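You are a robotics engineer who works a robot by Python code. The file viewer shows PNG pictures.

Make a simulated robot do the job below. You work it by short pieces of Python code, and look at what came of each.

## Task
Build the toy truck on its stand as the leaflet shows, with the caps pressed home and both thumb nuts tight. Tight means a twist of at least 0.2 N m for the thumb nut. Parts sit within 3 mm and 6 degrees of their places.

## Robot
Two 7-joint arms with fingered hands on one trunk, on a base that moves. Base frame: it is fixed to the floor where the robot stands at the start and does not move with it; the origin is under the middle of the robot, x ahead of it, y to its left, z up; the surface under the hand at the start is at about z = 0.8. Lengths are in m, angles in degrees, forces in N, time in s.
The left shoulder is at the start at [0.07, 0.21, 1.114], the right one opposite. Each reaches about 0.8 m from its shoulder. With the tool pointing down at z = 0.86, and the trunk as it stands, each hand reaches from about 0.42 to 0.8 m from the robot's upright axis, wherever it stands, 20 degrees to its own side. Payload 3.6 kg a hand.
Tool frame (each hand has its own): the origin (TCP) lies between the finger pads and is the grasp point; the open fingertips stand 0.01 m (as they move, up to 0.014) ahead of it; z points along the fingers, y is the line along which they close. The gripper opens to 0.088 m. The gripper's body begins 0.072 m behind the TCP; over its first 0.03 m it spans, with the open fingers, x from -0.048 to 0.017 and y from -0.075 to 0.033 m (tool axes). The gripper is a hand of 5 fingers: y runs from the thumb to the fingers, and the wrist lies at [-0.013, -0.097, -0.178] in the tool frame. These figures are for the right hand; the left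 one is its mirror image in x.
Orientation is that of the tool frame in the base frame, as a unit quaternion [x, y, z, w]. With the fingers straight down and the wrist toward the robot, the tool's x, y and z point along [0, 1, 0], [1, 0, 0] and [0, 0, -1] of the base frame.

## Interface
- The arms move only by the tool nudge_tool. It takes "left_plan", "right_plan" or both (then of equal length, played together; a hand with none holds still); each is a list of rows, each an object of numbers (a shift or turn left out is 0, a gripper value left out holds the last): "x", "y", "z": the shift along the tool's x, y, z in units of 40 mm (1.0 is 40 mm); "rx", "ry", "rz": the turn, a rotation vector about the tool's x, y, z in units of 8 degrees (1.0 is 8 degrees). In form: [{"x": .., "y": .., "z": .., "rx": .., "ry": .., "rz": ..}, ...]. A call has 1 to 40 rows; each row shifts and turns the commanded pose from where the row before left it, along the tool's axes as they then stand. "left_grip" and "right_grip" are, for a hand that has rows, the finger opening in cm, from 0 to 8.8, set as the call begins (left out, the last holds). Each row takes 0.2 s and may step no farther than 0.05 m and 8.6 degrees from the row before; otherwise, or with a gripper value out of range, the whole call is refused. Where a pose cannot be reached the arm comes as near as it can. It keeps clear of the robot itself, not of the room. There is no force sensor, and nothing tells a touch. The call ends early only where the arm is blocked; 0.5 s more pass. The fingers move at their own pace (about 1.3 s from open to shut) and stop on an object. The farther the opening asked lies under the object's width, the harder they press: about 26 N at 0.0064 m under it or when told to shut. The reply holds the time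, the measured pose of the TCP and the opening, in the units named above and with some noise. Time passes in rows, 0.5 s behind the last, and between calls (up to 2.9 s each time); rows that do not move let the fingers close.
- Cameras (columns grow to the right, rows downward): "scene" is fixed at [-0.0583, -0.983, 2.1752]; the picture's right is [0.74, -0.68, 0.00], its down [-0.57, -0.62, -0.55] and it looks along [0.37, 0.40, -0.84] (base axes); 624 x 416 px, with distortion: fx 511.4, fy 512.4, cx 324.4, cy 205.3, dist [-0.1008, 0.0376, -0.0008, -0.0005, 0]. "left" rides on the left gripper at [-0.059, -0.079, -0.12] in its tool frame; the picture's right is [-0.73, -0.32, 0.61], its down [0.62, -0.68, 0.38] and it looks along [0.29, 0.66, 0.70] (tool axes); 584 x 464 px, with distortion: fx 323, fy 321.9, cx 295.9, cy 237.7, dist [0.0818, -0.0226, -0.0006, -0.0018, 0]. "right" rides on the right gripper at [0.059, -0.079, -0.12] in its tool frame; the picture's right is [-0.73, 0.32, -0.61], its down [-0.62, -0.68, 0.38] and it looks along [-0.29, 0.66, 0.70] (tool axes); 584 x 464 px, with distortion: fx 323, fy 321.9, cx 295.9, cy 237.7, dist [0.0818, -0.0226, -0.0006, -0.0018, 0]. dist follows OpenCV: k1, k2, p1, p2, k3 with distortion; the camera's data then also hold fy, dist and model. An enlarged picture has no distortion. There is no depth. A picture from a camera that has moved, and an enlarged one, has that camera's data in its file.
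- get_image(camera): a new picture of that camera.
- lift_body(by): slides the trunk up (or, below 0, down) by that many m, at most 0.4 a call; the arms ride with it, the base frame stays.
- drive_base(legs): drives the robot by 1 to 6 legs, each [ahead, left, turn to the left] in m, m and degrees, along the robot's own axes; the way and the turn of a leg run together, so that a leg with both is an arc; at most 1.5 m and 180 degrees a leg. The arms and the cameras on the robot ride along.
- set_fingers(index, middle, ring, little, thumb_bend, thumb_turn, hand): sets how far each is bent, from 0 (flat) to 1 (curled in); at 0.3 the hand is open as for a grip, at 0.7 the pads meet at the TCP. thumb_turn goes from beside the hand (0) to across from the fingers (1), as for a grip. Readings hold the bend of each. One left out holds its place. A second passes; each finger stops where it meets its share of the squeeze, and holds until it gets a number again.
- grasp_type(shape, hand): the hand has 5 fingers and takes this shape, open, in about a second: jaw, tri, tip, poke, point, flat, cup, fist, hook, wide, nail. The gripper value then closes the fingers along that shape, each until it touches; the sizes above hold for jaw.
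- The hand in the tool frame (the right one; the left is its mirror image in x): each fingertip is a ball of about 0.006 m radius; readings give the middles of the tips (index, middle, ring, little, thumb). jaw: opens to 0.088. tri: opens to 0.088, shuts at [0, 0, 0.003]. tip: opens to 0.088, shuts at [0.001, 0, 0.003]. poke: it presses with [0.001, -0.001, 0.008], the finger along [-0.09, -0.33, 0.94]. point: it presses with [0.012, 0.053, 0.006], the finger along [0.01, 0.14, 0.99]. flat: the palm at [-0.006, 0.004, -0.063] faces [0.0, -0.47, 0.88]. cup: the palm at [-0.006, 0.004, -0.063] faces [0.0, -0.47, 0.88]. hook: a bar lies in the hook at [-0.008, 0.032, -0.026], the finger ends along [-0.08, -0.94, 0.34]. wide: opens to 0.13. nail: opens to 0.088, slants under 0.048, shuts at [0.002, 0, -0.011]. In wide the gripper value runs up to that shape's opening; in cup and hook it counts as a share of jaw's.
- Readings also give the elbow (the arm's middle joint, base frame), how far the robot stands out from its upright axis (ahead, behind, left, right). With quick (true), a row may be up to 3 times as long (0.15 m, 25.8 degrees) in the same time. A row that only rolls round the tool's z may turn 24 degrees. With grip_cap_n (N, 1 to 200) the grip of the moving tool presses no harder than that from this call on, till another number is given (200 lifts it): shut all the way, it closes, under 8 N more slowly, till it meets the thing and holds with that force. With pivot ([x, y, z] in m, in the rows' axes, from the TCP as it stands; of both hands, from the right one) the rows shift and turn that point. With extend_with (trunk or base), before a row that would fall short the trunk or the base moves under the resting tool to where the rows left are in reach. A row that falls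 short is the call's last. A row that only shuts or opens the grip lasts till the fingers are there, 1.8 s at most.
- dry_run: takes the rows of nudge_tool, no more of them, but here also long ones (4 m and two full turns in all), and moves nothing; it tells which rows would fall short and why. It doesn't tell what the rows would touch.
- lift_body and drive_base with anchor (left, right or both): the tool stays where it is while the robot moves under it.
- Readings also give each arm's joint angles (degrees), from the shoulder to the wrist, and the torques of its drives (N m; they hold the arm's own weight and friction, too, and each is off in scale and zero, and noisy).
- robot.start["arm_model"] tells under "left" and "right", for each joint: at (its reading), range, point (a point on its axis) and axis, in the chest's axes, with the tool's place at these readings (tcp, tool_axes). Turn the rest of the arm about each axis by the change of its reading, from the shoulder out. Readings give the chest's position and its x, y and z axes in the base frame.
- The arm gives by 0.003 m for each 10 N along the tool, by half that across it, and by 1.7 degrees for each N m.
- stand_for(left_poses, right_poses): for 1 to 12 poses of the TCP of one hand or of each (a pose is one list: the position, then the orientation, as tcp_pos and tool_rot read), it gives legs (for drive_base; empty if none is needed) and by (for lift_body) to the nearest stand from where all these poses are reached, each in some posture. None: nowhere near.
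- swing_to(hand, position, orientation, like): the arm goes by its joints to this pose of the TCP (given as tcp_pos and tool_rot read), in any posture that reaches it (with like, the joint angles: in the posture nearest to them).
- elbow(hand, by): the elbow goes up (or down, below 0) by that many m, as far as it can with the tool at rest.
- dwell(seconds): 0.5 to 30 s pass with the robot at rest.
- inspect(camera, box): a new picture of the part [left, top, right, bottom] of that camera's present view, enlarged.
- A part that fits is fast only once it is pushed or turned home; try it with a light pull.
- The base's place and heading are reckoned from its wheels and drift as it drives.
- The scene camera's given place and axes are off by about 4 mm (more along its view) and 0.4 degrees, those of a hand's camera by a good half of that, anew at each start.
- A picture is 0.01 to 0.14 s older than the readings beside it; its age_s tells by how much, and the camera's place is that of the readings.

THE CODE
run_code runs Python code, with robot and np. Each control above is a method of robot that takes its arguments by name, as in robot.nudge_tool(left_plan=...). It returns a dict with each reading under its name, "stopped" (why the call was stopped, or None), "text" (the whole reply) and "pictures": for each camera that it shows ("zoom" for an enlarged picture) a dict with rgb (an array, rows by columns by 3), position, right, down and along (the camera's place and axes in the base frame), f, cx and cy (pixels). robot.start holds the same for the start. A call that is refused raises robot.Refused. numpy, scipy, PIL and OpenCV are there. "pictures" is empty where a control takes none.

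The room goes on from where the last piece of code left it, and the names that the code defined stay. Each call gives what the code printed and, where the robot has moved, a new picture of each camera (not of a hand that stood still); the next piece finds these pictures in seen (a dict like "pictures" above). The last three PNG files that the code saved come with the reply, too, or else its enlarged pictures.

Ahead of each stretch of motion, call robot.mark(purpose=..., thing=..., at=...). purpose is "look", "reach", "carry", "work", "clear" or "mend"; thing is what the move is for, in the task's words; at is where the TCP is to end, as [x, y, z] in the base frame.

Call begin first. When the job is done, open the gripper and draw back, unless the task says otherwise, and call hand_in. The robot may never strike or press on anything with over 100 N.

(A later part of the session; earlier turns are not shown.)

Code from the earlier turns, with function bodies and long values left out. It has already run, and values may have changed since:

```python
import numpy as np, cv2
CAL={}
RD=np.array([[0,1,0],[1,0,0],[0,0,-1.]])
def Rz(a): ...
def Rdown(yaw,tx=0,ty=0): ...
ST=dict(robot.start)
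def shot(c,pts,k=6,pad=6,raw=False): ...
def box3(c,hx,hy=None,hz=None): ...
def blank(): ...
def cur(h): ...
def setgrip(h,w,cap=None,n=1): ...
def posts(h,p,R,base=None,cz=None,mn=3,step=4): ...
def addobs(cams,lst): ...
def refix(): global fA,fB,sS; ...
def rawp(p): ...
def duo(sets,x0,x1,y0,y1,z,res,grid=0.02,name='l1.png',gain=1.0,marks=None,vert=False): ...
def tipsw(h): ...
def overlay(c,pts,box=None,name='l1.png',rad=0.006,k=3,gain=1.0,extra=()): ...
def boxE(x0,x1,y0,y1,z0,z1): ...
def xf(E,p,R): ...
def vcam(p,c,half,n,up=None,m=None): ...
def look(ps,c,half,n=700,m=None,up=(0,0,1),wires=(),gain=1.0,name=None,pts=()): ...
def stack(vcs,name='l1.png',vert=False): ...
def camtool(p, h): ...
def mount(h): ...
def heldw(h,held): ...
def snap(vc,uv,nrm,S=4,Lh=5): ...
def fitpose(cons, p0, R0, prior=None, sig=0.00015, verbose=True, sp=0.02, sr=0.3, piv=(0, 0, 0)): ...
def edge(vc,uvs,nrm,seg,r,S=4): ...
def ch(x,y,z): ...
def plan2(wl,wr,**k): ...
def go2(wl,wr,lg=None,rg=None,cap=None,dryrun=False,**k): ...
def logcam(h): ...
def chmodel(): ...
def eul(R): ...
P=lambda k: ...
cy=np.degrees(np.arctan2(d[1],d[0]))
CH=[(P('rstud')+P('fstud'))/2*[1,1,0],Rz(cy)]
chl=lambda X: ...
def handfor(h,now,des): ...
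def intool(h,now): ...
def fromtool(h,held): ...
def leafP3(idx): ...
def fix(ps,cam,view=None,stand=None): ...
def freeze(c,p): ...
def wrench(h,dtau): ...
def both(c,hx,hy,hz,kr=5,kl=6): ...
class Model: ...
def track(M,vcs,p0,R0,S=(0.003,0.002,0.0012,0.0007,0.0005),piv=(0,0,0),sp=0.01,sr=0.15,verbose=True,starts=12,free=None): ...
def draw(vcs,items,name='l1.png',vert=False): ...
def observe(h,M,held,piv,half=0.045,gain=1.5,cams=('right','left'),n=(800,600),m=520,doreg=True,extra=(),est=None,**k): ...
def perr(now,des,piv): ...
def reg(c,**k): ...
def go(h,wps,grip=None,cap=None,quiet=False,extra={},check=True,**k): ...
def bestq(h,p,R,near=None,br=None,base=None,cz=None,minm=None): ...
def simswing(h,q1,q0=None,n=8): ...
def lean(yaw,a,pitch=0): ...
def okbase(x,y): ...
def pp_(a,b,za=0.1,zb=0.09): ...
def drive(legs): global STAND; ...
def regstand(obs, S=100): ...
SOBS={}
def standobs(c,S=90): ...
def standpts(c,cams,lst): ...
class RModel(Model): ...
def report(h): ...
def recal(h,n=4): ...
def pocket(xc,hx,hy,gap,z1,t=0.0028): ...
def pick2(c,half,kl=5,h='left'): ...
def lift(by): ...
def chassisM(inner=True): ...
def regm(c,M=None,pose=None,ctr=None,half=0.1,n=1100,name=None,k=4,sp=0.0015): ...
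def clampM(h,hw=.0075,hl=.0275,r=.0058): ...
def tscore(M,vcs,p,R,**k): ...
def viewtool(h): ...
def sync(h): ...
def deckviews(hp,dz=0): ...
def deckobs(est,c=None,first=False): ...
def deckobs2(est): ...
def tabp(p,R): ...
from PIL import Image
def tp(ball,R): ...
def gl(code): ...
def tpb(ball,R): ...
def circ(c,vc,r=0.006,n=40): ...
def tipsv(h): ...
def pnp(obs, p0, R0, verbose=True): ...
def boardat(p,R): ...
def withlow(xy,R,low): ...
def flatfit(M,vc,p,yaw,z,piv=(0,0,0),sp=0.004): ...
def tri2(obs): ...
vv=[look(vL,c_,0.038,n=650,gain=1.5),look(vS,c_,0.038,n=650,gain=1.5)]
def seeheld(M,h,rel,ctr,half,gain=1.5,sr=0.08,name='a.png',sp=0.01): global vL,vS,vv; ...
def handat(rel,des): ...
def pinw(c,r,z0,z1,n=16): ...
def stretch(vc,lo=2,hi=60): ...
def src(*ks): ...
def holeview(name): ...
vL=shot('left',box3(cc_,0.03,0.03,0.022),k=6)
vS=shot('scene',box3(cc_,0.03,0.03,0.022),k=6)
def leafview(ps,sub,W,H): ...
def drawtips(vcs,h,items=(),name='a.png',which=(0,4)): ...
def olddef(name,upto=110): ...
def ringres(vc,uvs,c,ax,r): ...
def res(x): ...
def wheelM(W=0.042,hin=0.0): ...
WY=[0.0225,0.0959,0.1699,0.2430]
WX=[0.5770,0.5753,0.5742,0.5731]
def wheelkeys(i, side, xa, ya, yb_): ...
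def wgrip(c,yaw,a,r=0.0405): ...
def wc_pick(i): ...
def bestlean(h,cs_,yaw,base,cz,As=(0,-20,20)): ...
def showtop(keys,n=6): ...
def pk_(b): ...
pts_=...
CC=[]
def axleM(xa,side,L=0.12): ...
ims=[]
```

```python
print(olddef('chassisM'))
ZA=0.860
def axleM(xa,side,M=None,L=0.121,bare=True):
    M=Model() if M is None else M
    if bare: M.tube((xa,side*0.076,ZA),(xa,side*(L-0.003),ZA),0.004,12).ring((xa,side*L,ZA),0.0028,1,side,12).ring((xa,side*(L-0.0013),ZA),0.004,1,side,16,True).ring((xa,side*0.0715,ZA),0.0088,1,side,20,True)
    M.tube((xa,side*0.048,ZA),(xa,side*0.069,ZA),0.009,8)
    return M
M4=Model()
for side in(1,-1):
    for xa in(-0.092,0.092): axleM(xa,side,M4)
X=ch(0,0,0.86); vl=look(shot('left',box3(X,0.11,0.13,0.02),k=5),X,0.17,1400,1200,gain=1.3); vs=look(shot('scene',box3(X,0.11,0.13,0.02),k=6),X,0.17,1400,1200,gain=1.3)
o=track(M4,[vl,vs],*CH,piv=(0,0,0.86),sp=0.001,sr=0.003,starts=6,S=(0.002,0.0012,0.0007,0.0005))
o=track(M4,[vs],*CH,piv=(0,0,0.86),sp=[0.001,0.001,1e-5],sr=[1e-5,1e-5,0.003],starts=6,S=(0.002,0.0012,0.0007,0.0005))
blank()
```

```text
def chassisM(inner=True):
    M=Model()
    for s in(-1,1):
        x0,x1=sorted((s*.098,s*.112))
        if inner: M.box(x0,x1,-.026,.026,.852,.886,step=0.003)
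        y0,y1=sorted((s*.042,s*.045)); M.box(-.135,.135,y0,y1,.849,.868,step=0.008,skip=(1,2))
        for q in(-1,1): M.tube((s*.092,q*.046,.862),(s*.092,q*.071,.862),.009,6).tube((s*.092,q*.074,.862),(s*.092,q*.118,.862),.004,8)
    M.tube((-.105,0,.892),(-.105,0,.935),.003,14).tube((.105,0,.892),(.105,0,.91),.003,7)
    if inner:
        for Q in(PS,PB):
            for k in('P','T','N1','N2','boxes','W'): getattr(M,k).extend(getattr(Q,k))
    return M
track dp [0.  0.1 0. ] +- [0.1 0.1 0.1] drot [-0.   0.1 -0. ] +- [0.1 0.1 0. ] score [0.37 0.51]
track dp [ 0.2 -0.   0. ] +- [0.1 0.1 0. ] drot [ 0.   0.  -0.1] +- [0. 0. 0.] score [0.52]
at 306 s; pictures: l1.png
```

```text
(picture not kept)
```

```python
def chM(bare):
    M=Model()
    for s in(-1,1):
        y0,y1=sorted((s*.042,s*.045)); M.box(-.135,.135,y0,y1,.849,.868,step=0.008,skip=(1,2))
        for xa in(-0.092,0.092): axleM(xa,s,M,bare=(xa,s) in bare)
    M.box(-.1156,.1164,-.0292,.0283,.886,.888,step=0.008,skip=(2,))
    M.tube((-.105,0,.892),(-.105,0,.935),.003,14).tube((.105,0,.892),(.105,0,.91),.003,7)
    return M
BARE=[(xa,s) for xa in(-0.092,0.092) for s in(-1,1)]; MC3=chM(BARE)
def wheelM(W=0.044,hin=-0.004):
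    M=Model()
    M.ring((0,0,0),0.031,1,-1,48).ring((0,0,0),0.0266,1,-1,24).ring((0,0.0063,0),0.010,1,-1,16).ring((0,0.0063,0),0.0047,1,-1,10).ring((0,0,0),0.0425,1,-1,20)
    M.ring((0,W,0),0.031,1,1,32).ring((0,W+hin,0),0.010,1,1,16).ring((0,W+hin,0),0.0047,1,1,10).ring((0,W,0),0.0425,1,1,32)
    M.tube((0,0.008,0),(0,W-0.008,0),0.0497,4)
    return M
MW=wheelM()
def wpose(i): return np.array([WX[i],WY[i],0.8555]),Rz(1.0)
i=0; Rg=Rdown(-89); pg=wc_pick(i)+[-0.001,0,0.0405]
robot.mark(purpose='reach',thing='wheel',at=[float(v) for v in pg])
go('left',[(pg+[-0.02,-0.008,0.075],Rg,0.04),(pg+[0,0,0.03],Rg,0.025),(pg,Rg,0.012)],grip=0.058)
def seewheel(g,h='left',half=0.07,sr=(0.05,1e-4,0.05),sp=0.004,tips=(0,1,4),name='a.png',extra=()):
    global vv,vL,vS
    c_=g[0]+g[1]@np.array([0,0.022,0])+[0,0,0.008]
    vL=shot(h,box3(c_,0.055,0.04,0.055),k=4); vS=shot('scene',box3(c_,0.055,0.04,0.055))
    vv=[look(vL,c_,half,n=750,gain=1.7),look(vS,c_,half,n=750,gain=1.7)]
    n1=track(MW,vv,*g,piv=(0,0.022,0),sr=np.array(sr),sp=sp)
    T=drawtips(vv,h,[(MW,*n1)]+list(extra),name,which=tips)
    print('pose',np.round(n1[0],4),eul(n1[1]),'tips',np.round((T[list(tips)]-n1[0])@n1[1]*1e3,1).tolist()); return n1
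n1=seewheel(wpose(0))
```

```text
left t 308.0 at [0.5759 0.0421 0.8968] err mm [-0.1 -2.4  0.8] deg [0.   0.   0.24] grip 0.0595 q [53.4, 80.4, -101.1, 68.3, 157.0, -47.4, -113.3] cz 1.3311
track dp [-0.5  0.2  0.1] +- [0.1 0.1 0.2] drot [-0.2  0.  -0.3] +- [0.3 0.  0.3] score [0.37 0.54]
pose [0.5764 0.0227 0.8557] [-0.22  0.    0.73] tips [[-7.9, -15.7, 36.4], [7.4, -16.3, 37.2], [0.1, 54.2, 37.5]]
at 308 s; pictures: scene, left, a.png
```

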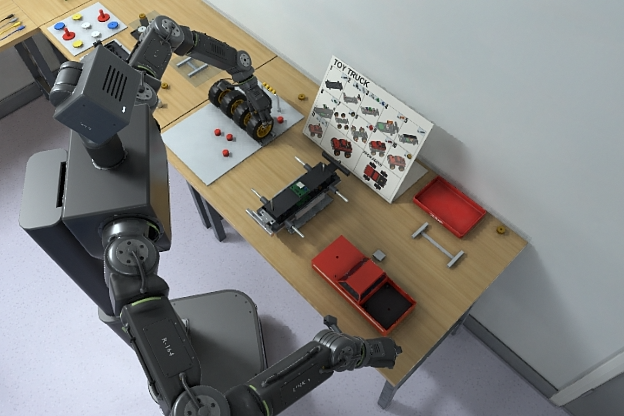

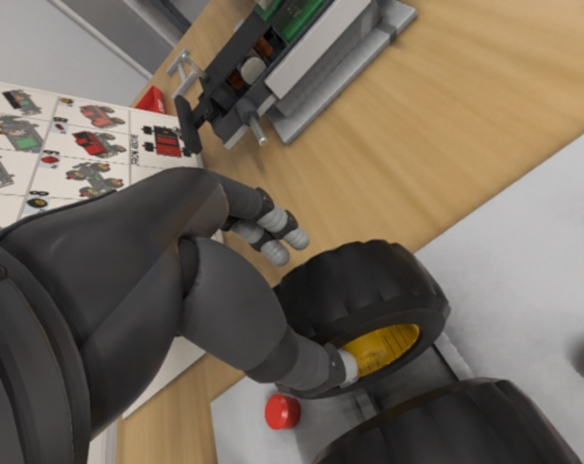

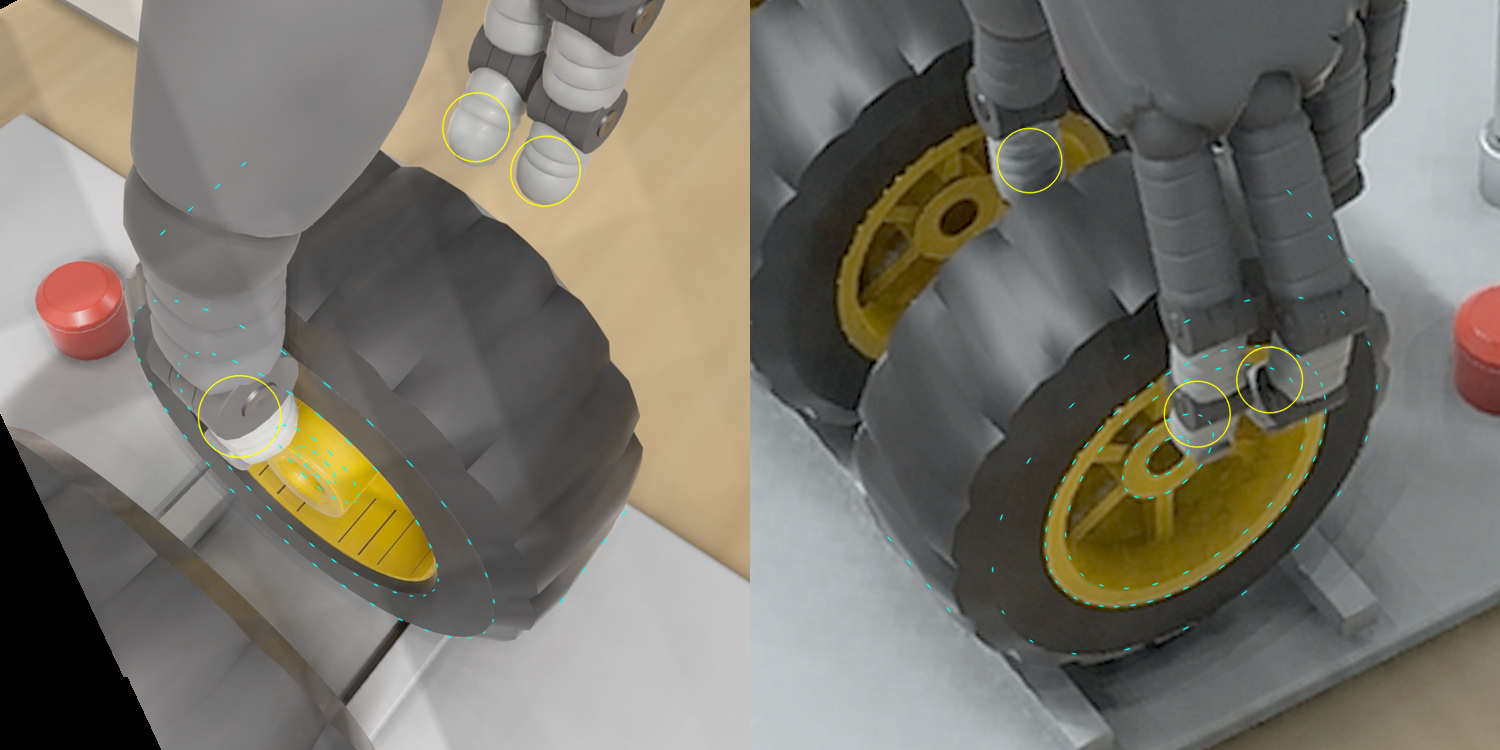

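```python
MW=wheelM(hin=0.0)
p_,R_=cur('left')
go('left',[(p_+[0,0.0025,-0.0005],R_,0.003)],grip=0.038)
n1=seewheel(n1); print(ST['left_bend'])
```

```text
left t 309.9 at [0.5764 0.0451 0.8953] err mm [ 0.3 -1.9 -0.2] deg [0.11 0.   0.24] grip 0.0378 q [53.0, 80.4, -101.0, 67.7, 157.4, -47.8, -113.9] cz 1.3312
track dp [ 0.7  1.3 -0.7] +- [0.1 0.1 0.2] drot [ 2.2  0.  -0.6] +- [0.3 0.  0.3] score [0.47 0.65]
pose [0.577  0.024  0.8542] [ 1.96 -0.01  0.15] tips [[-8.6, -0.5, 37.7], [6.4, -1.6, 38.3], [-2.0, 51.2, 36.6]]
[0.53, 0.53, 1.0, 1.0, 0.52, 1.0]
at 310 s; pictures: scene, left, a.png
```

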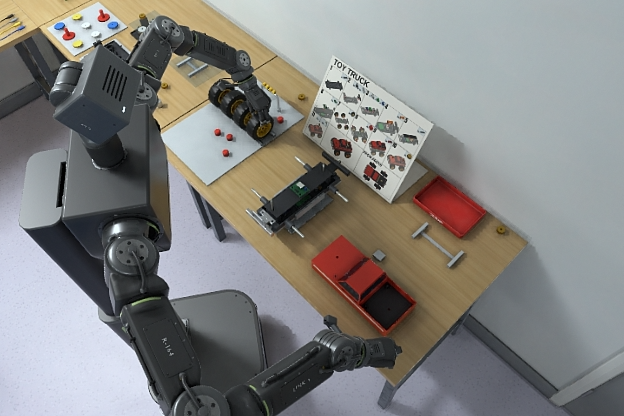

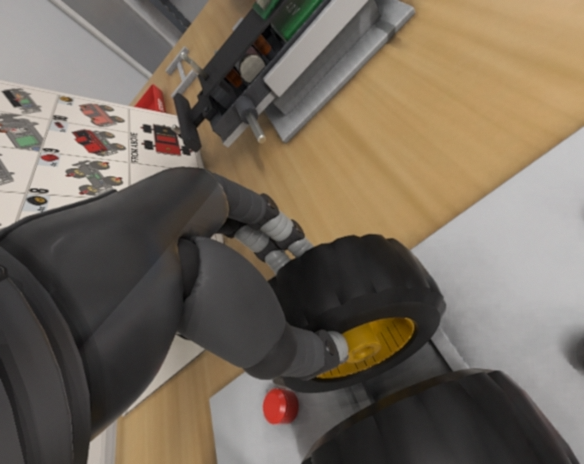

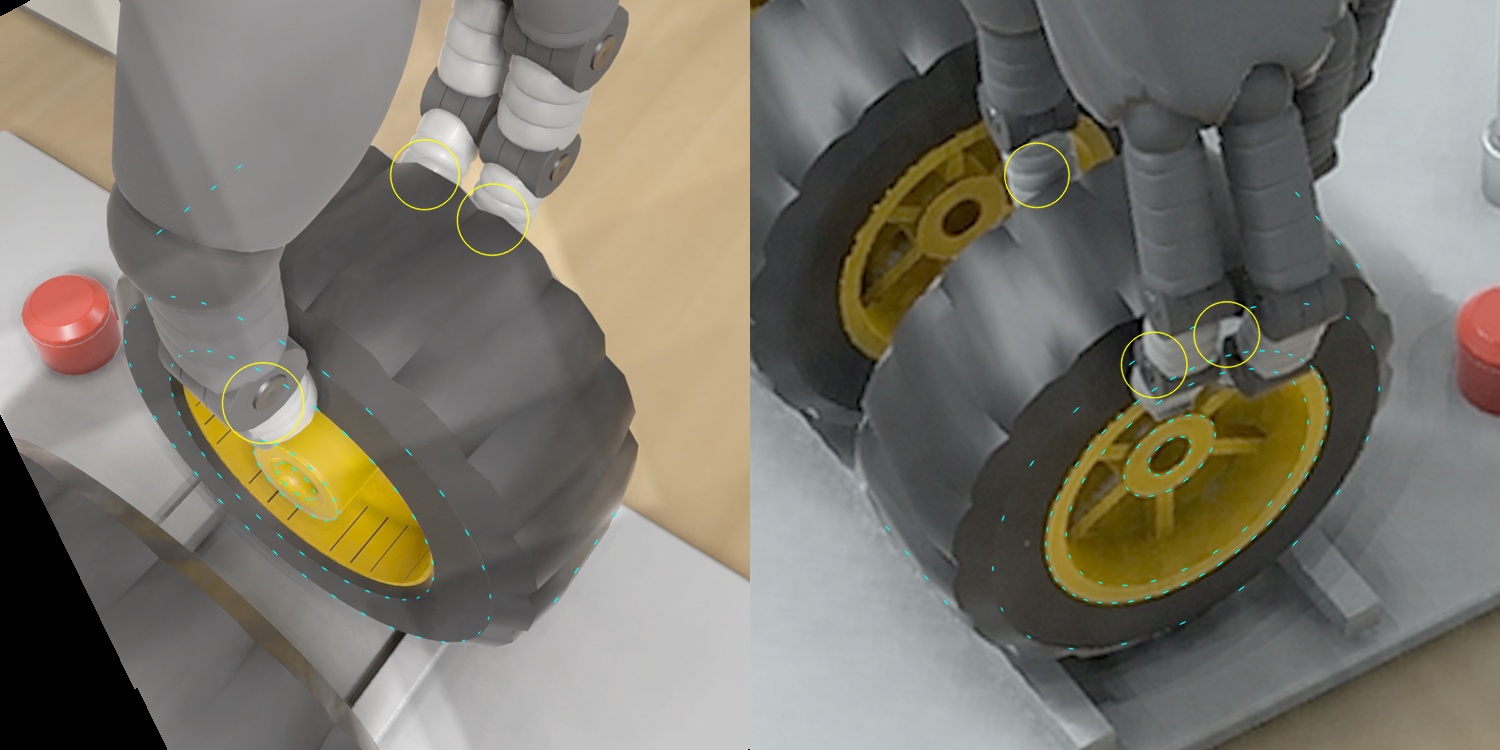

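```python
setgrip('left',0.033)
n1=seewheel(n1)
```

```text
left t 310.9 at [0.5753 0.0444 0.8947] err mm [-0.8 -2.6 -0.8] deg [0.11 0.   0.24] grip 0.0343 q [52.9, 80.4, -100.9, 67.7, 157.5, -47.7, -114.0] cz 1.3312
  tips [[-0.0069, 0.024, 0.0041], [0.0083, 0.024, 0.0028], [0.0204, -0.0049, -0.0542], [0.0301, -0.0062, -0.0577], [0.0001, -0.0258, 0.003]] bend [0.54, 0.54, 1.0, 1.0, 0.55, 1.0]
track dp [-0.7 -1.7  1.6] +- [0.1 0.1 0.2] drot [-0.2  0.  -0. ] +- [0.3 0.  0.3] score [0.44 0.65]
pose [0.5763 0.0223 0.8558] [ 1.79 -0.01  0.13] tips [[-6.7, -1.6, 35.0], [8.5, -1.3, 36.3], [-0.5, 48.3, 34.6]]
at 311 s; pictures: scene, left, a.png
```

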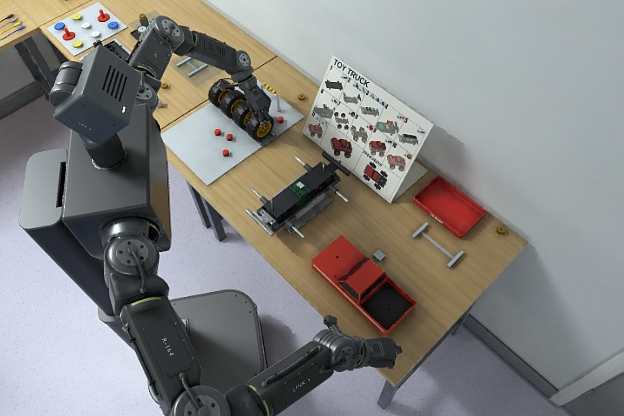

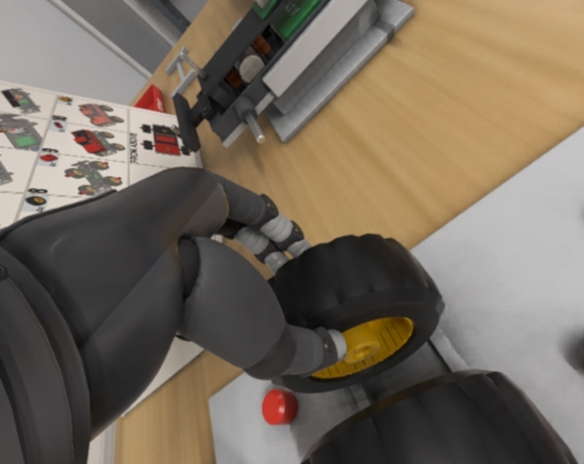

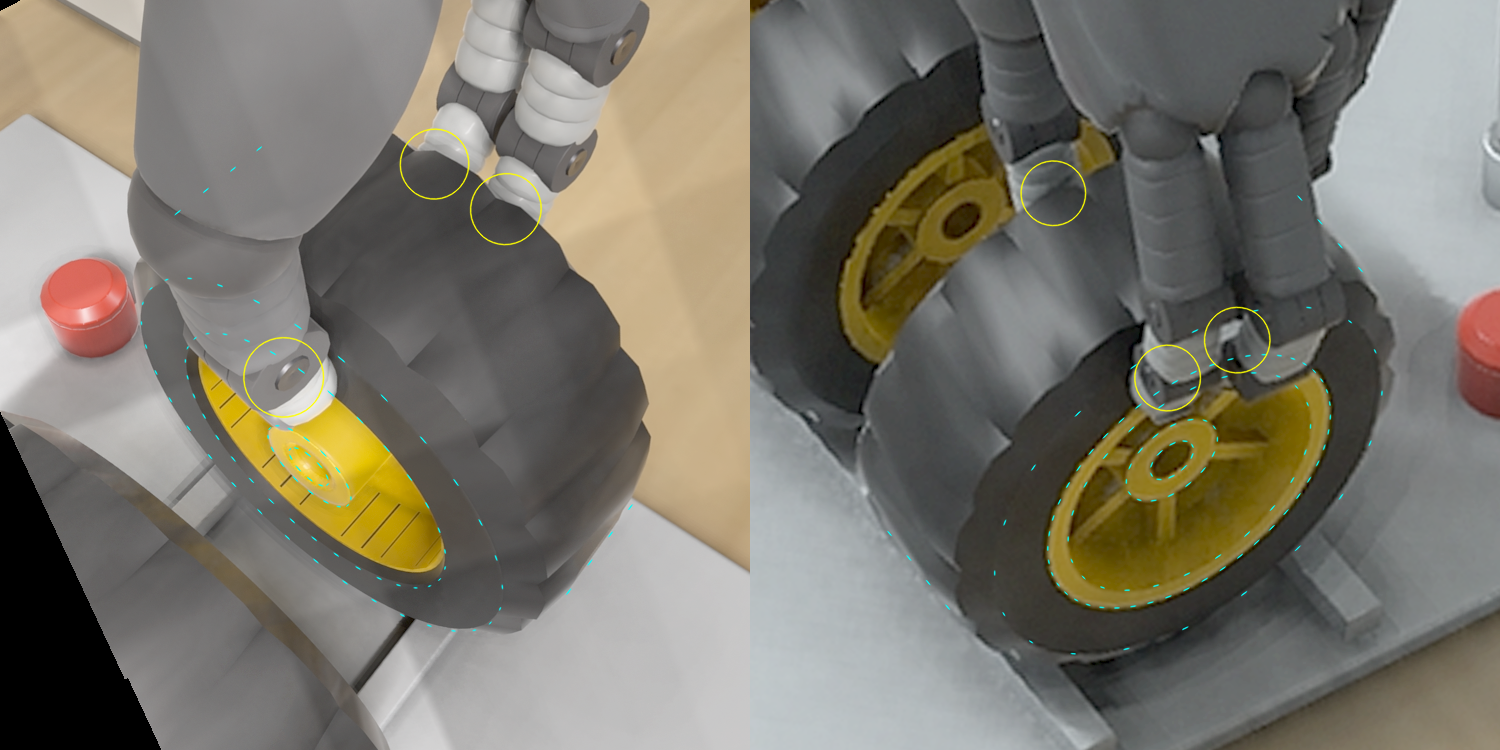

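```python
def wdes(xa,side,d):
    return ch(xa,side*(0.0715+0.044+d),ZA),Rz(cy+(180 if side>0 else 0))
def getrel(h,n): R_=cur(h)[1]; return R_.T@(n[0]-viewtool(h)),R_.T@n[1]
rel=getrel('left',n1); p_,R_=cur('left')
des=wdes(-0.092,-1,0.056); ph,Rh=handat(rel,des); print(ph,eul(Rh@RD.T))
robot.mark(purpose='carry',thing='wheel',at=[float(v) for v in handat(rel,wdes(-0.092,-1,0))[0]])
go('left',[(p_+[0,-0.002,0.025],R_,0.014),(np.array([0.53,-0.08,1.0]),R_,0.04),(np.array([0.495,-0.19,1.022]),Rh,0.045),(np.array([0.47,-0.36,1.022]),Rh,0.045),(ph+[0.005,-0.003,0.085],Rh,0.035),(ph,Rh,0.02)])
regm('left',M=MC3,ctr=ch(-0.085,-0.06,0.865),half=0.09,name='b.png')
AX=axleM(-0.092,-1)
n1=seewheel((viewtool('left')+Rh@rel[0],Rh@rel[1]),extra=[(AX,*CH)])
e=perr(n1,des,(0,0.044,0))
```

```text
[ 0.3942 -0.4172  0.8984] [ -0.04  -1.79 -88.07]
left t 316.7 at [ 0.3957 -0.4199  0.8969] err mm [ 1.5 -2.7 -1.5] deg [ 0.19 -0.13 -0.12] grip 0.0358 q [56.4, 35.6, -96.0, 100.2, 40.9, -34.6, 24.7] cz 1.3312
regm left moved [-1.05  1.52 -0.8 ] [ 0.  0. -0.]
track dp [-0.4 -0.3 -0.8] +- [0.1 0.1 0.2] drot [-0.3  0.  -0.1] +- [0.3 0.  0.2] score [0.49 0.53]
pose [ 0.3949 -0.4419  0.8577] [-0.3   0.01  0.93] tips [[-6.7, -0.7, 36.4], [8.0, -0.8, 37.2], [-0.1, 48.5, 35.5]]
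off target mm [ 0.3 -2.1 -2.5] deg [-0.3  0.  -0.1]
at 317 s; pictures: scene, left, b.png, a.png
```

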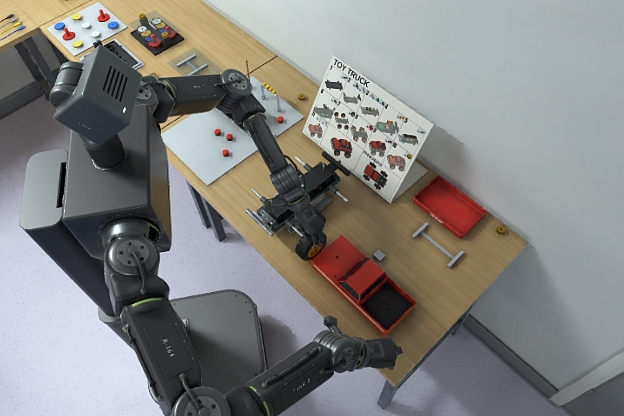

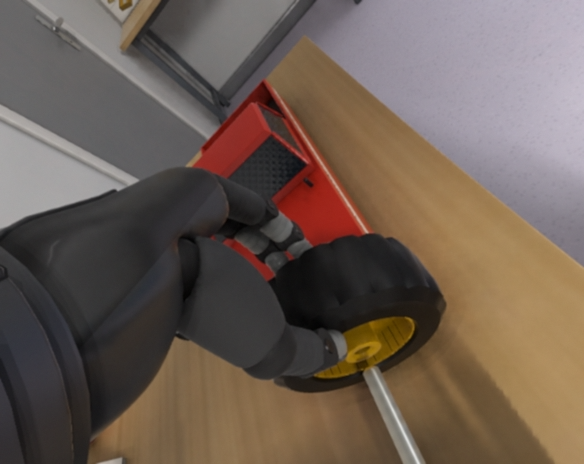

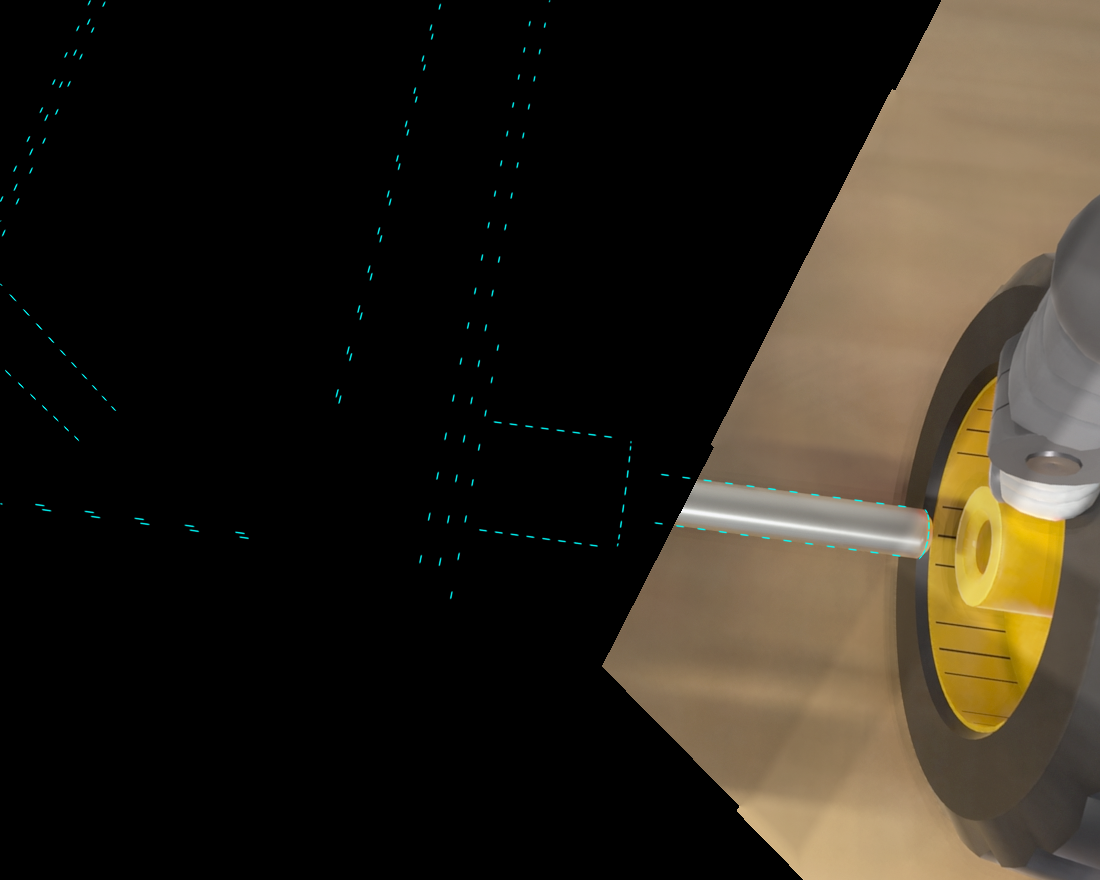

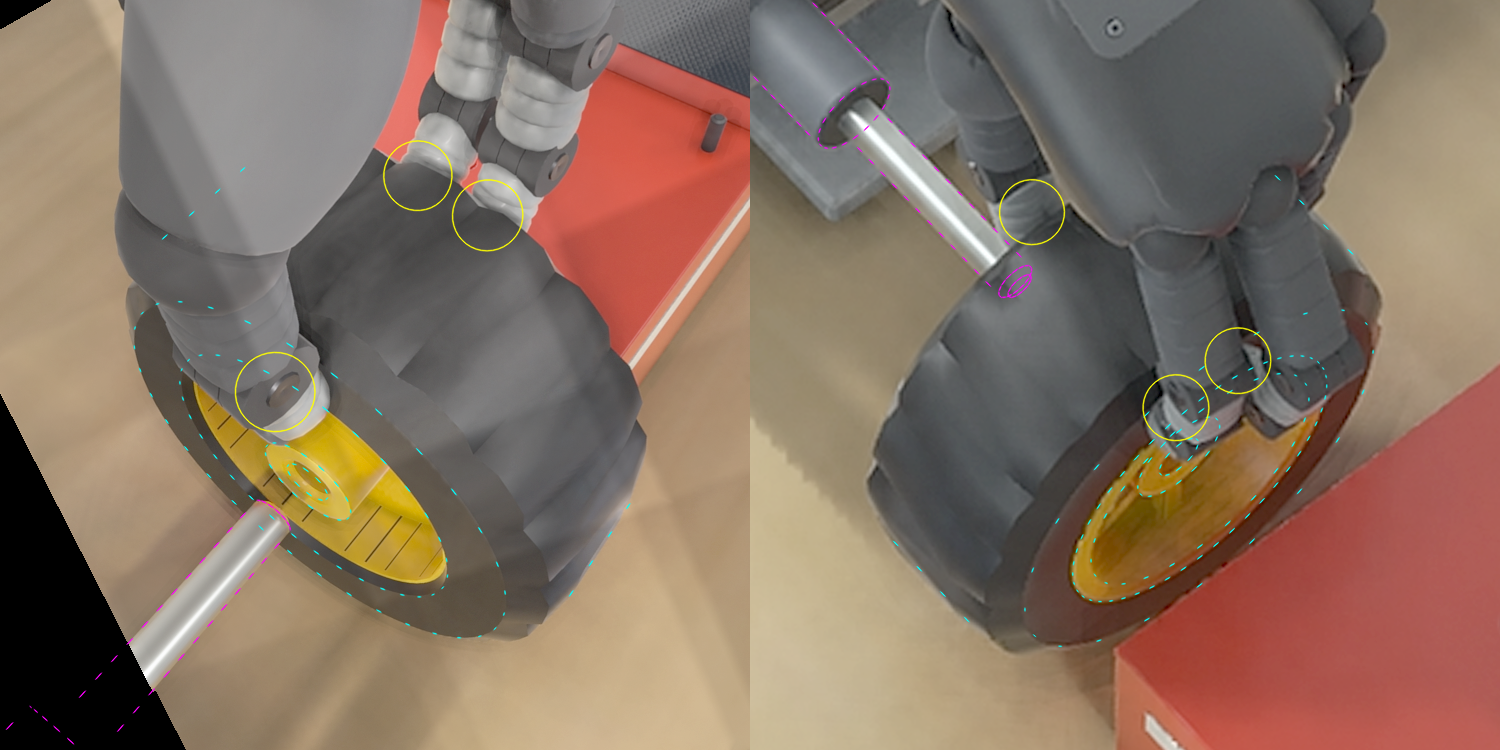

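```python
sync('left'); rel=getrel('left',n1)
def slide(h,rel,xa,side,ds,vs,**k):
    return go(h,[(*handat(rel,wdes(xa,side,d)),v) for d,v in zip(ds,vs)],**k)
slide('left',rel,-0.092,-1,[0.055,0.038],[0.003,0.004])
regm('left',M=MC3,ctr=ch(-0.085,-0.06,0.865),half=0.09)
Rh=cur('left')[1]
n1=seewheel((viewtool('left')+Rh@rel[0],Rh@rel[1]),extra=[(AX,*CH)])
e=perr(n1,wdes(-0.092,-1,0.038),(0,0.044,0))
```

```text
sync left [ 0.6 -1.8 -1.6]
left t 319.0 at [ 0.3942 -0.3997  0.9005] err mm [-0.  -0.7  1.4] deg [0.35 0.   0.32] grip 0.0358 q [55.7, 38.9, -95.6, 103.9, 39.6, -35.5, 25.5] cz 1.3313
regm left moved [-1.76  0.7  -0.39] [-0.  0.  0.]
track dp [0.6 0.8 0.7] +- [0.1 0.1 0.2] drot [ 0.3 -0.   0.4] +- [0.3 0.  0.2] score [0.45 0.5 ]
pose [ 0.3936 -0.4222  0.8613] [ 0.3  -0.01  1.49] tips [[-8.1, -1.6, 35.7], [7.9, -1.9, 35.5], [-0.3, 47.7, 36.9]]
off target mm [-1.1 -0.4  1.5] deg [ 0.3 -0.   0.4]
at 319 s; pictures: scene, left, a.png
```

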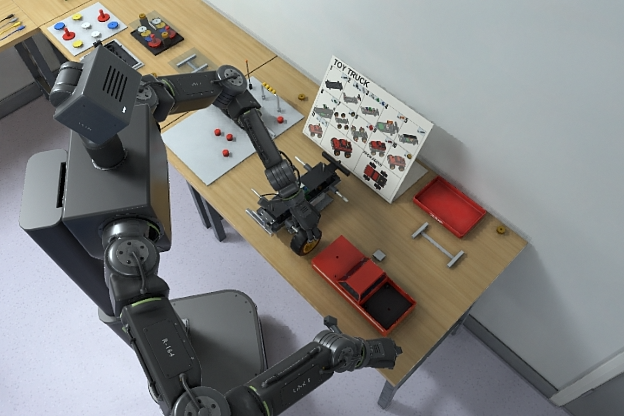

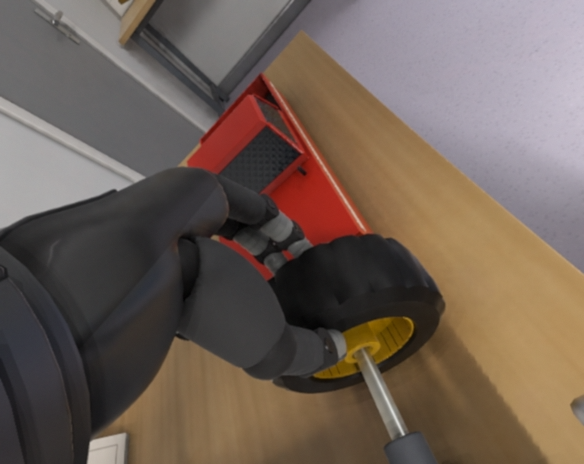

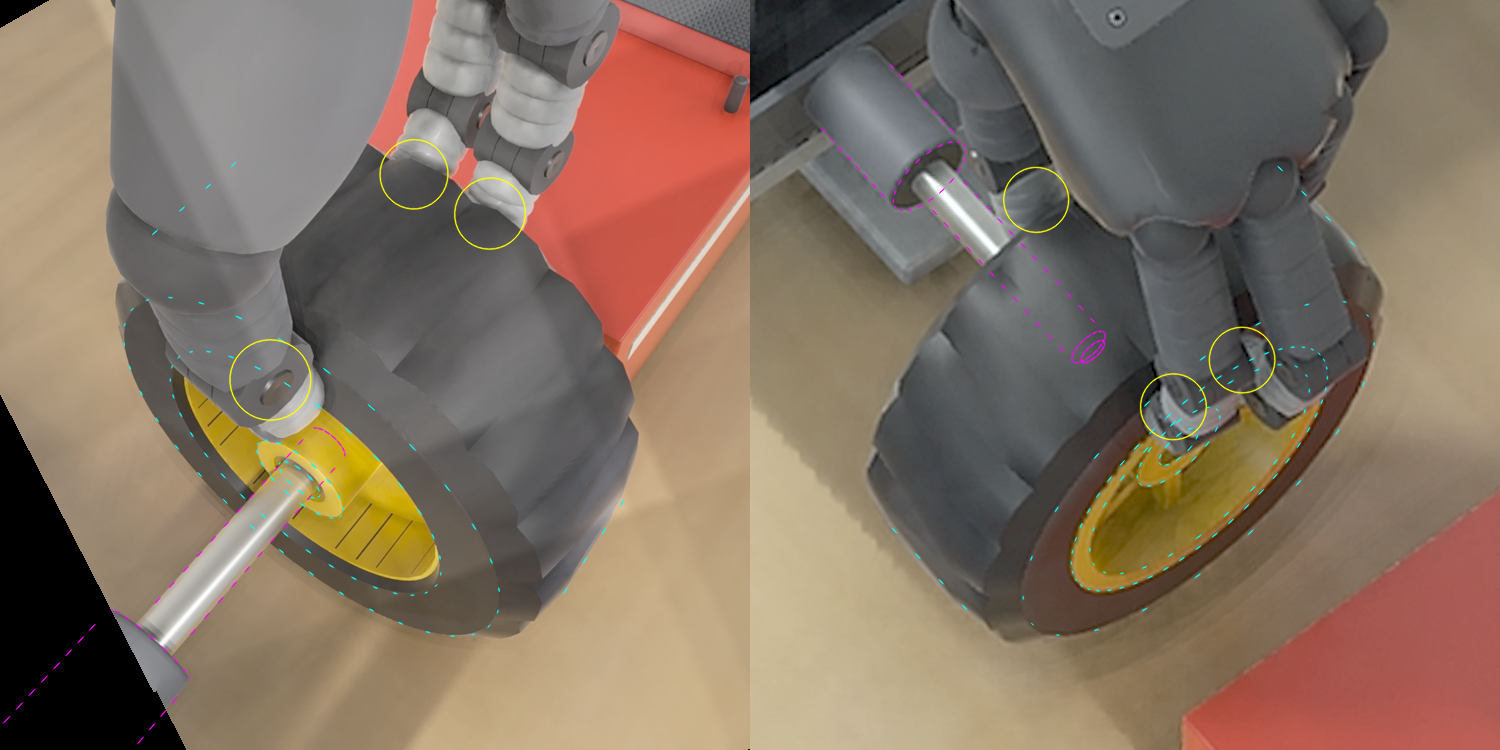

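```python
rel=(rel[0]+Rh.T@np.array([-0.0006,-0.0004,0.0009]),rel[1])
tau0=np.array(ST['left_joint torques'])
slide('left',rel,-0.092,-1,[0.006,-0.0003],[0.01,0.004])
regm('left',M=MC3,ctr=ch(-0.085,-0.04,0.865),half=0.09)
n1=seewheel((viewtool('left')+Rh@rel[0],Rh@rel[1]),extra=[(AX,*CH)])
e=perr(n1,wdes(-0.092,-1,0.0),(0,0.044,0))
```

```text
left t 320.9 at [ 0.3957 -0.3619  0.8988] err mm [ 1.6 -1.6  0.6] deg [0.23 0.   0.21] grip 0.0357 q [54.2, 45.6, -95.8, 109.0, 38.1, -33.9, 24.9] cz 1.3312
regm left moved [-0.6  -0.7   0.56] [0.01 0.01 0.02]
track dp [ 0.6  0.1 -1.3] +- [0.1 0.1 0.2] drot [-0.3  0.  -0.1] +- [0.3 0.  0.3] score [0.42 0.51]
pose [ 0.3928 -0.3858  0.8616] [-0.27  0.    0.94] tips [[-7.3, -0.9, 36.5], [8.7, -1.1, 36.3], [0.0, 48.4, 38.2]]
off target mm [-0.8 -2.   1.4] deg [-0.3  0.  -0.1]
at 321 s; pictures: scene, left, a.png
```

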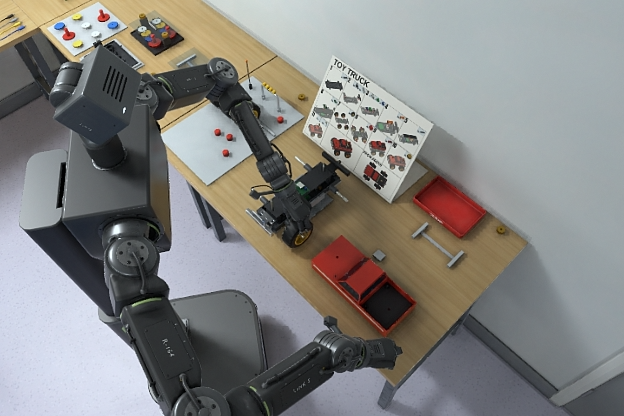

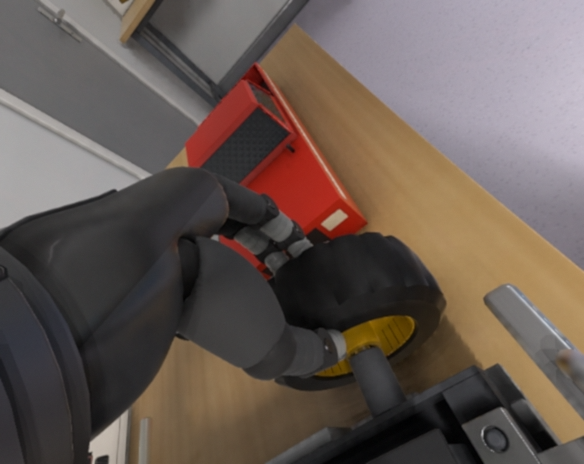

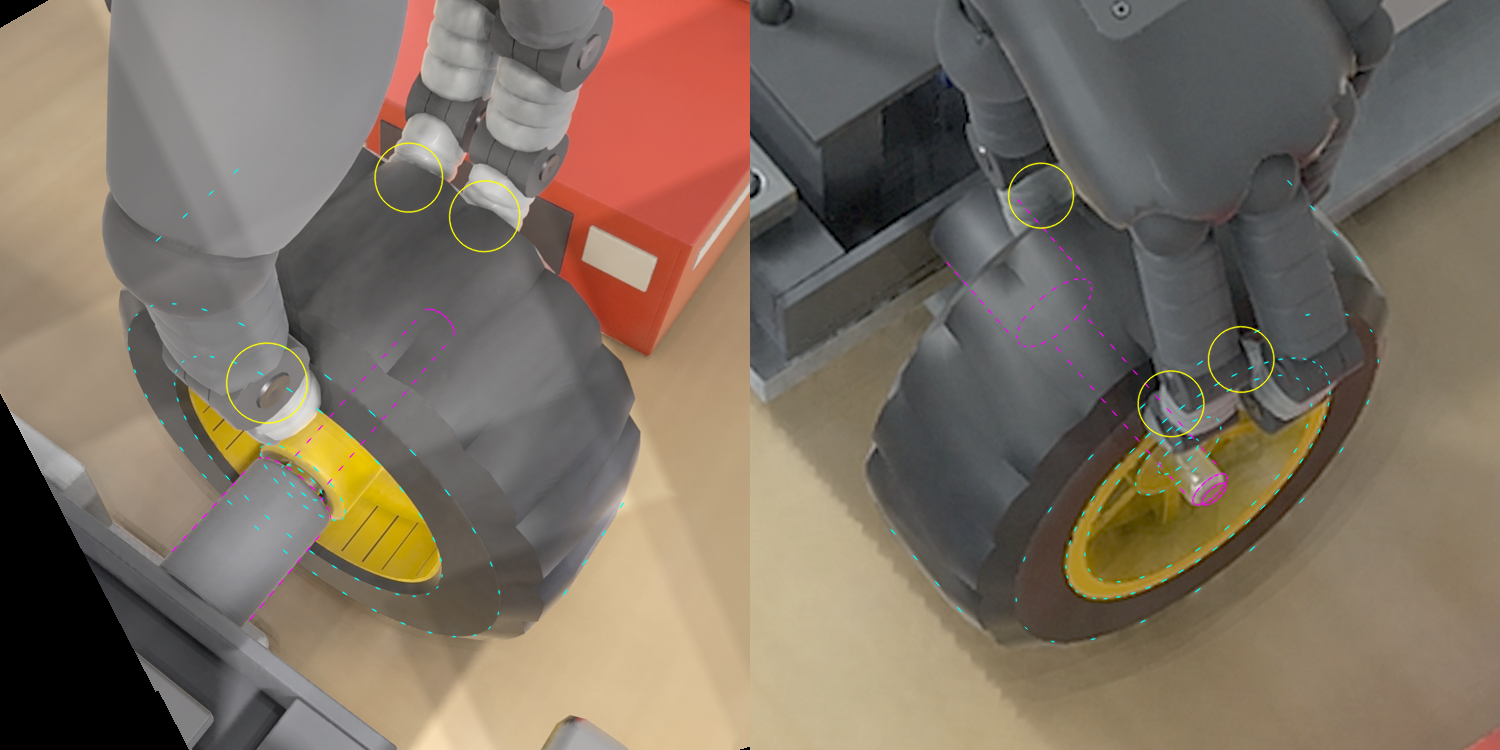

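```python
p_,R_=cur('left')
go('left',[(p_+Rz(cy)@np.array([0.0004,0.003,-0.0008]),R_,0.003)])
X=ch(-0.092,-0.072,ZA); look(shot('left',box3(X,0.02,0.02,0.02)),X,0.025,500,gain=1.5,name='b.png')
p_,R_=cur('left')
robot.mark(purpose='clear',thing='wheel',at=[float(v) for v in p_+[0.01,0,0.06]])
setgrip('left',0.058)
i=1; Rg=lean(-89,6); pg=wc_pick(i)-Rg[:,2]*0.0415+[-0.001,0.002,0]
robot.mark(purpose='reach',thing='wheel',at=[float(v) for v in pg])
go('left',[(p_+[0.002,0,0.03],R_,0.018),(np.array([0.45,-0.33,0.965]),R_,0.04),(np.array([0.52,-0.1,0.975]),Rg,0.048),(pg+[-0.012,-0.01,0.06],Rg,0.045),(pg+[-0.002,0,0.028],Rg,0.025),(pg,Rg,0.012)])
BARE.remove((-0.092,-1)); MC3=chM(BARE)
n1=seewheel(wpose(1))
```

```text
left t 321.9 at [ 0.3943 -0.3604  0.8994] err mm [-0.1 -3.1  2. ] deg [ 0.12 -0.    0.21] grip 0.0361 q [54.0, 46.2, -95.8, 109.3, 38.0, -33.6, 24.7] cz 1.3311
left t 323.5 at [ 0.3949 -0.3575  0.898 ] err mm [ 0.5 -0.2  0.6] deg [0.46 0.12 0.21] grip 0.0595 q [53.9, 46.2, -95.9, 109.2, 38.0, -33.6, 24.7] cz 1.3315
  tips [[-0.007, 0.0355, 0.004], [0.0067, 0.0351, 0.0023], [0.0217, -0.0068, -0.0475], [0.0296, -0.0076, -0.0528], [0.0002, -0.0366, 0.0035]] bend [0.43, 0.44, 0.96, 0.97, 0.43, 0.99]
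left t 329.6 at [0.5702 0.1194 0.8981] err mm [ 0.2 -0.4  1.3] deg [ 0.08  0.04 -0.1 ] grip 0.0591 q [-20.5, 62.3, 11.7, 61.4, 111.4, -69.1, -107.8] cz 1.3307
track dp [-0.1 -0.6  0.3] +- [0.1 0.1 0.2] drot [ 0.1 -0.  -0.8] +- [0.3 0.  0.3] score [0.42 0.6 ]
pose [0.575  0.0953 0.8558] [ 0.11 -0.    0.23] tips [[-10.7, -10.1, 39.1], [2.7, -9.5, 42.2], [-4.6, 62.1, 40.2]]
at 330 s; pictures: scene, left, b.png, a.png
```

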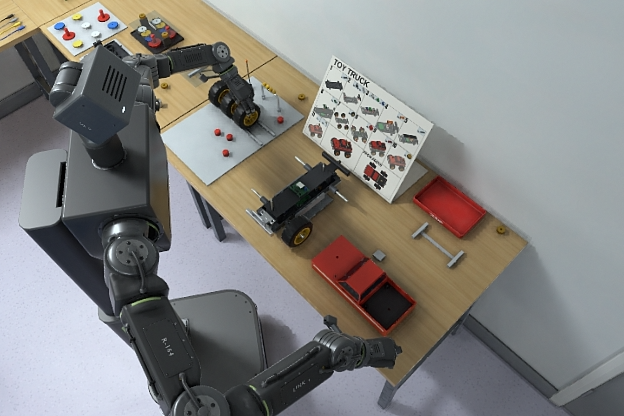

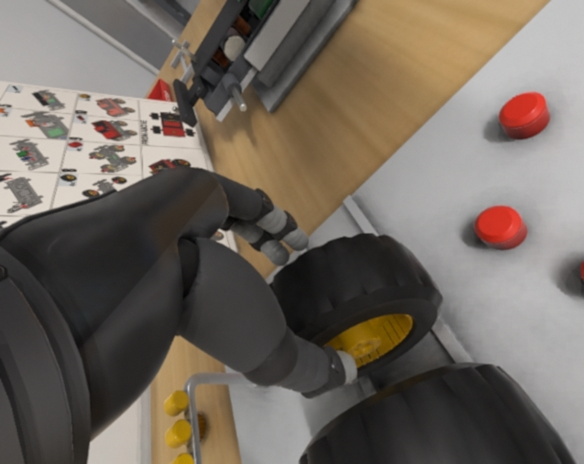

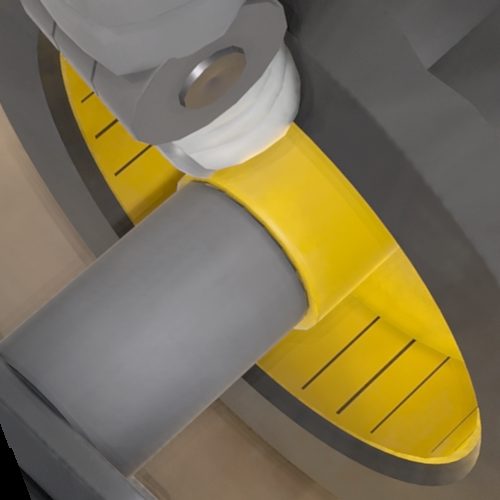

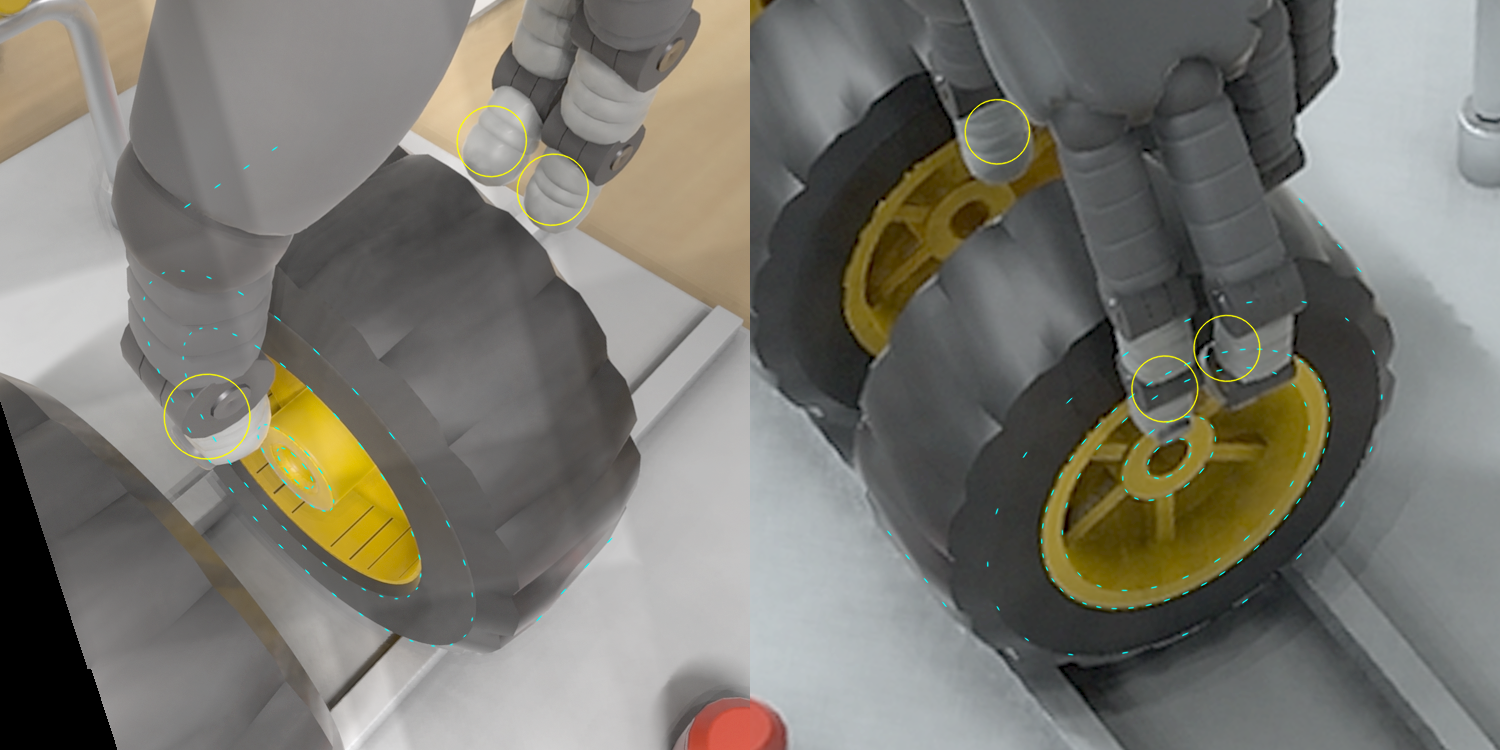

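```python
def gripwheel(n1,h='left',rt=0.0372):
    T=(tipsv(h)-n1[0])@n1[1]; m=(T[0]+T[1])/4+T[4]/2; R_=cur(h)[1]
    zl=n1[1].T@R_[:,2]; tgt=np.array([0,0.022,0])-zl*rt
    d=n1[1]@(tgt-m); print('corr',np.round(d*1e3,1))
    go(h,[(cur(h)[0]+d,R_,0.004)],grip=0.033)
gripwheel(n1)
n1=seewheel(n1)
```

```text
corr [ 0.4 -4.1 -3.4]
left t 331.6 at [0.5705 0.1154 0.897 ] err mm [ 0.1 -0.3  3.6] deg [ 0.19 -0.07 -0.09] grip 0.0366 q [-20.7, 63.2, 10.0, 62.3, 112.8, -67.5, -107.4] cz 1.3288
track dp [-0.3 -1.8  0.1] +- [0.1 0.1 0.2] drot [-0.  -0.   0.9] +- [0.3 0.  0.2] score [0.51 0.64]
pose [0.575  0.0936 0.8559] [ 0.1  -0.    1.15] tips [[-11.2, -1.2, 37.4], [1.9, -0.3, 39.6], [-5.1, 49.0, 38.9]]
at 332 s; pictures: scene, left, a.png
```

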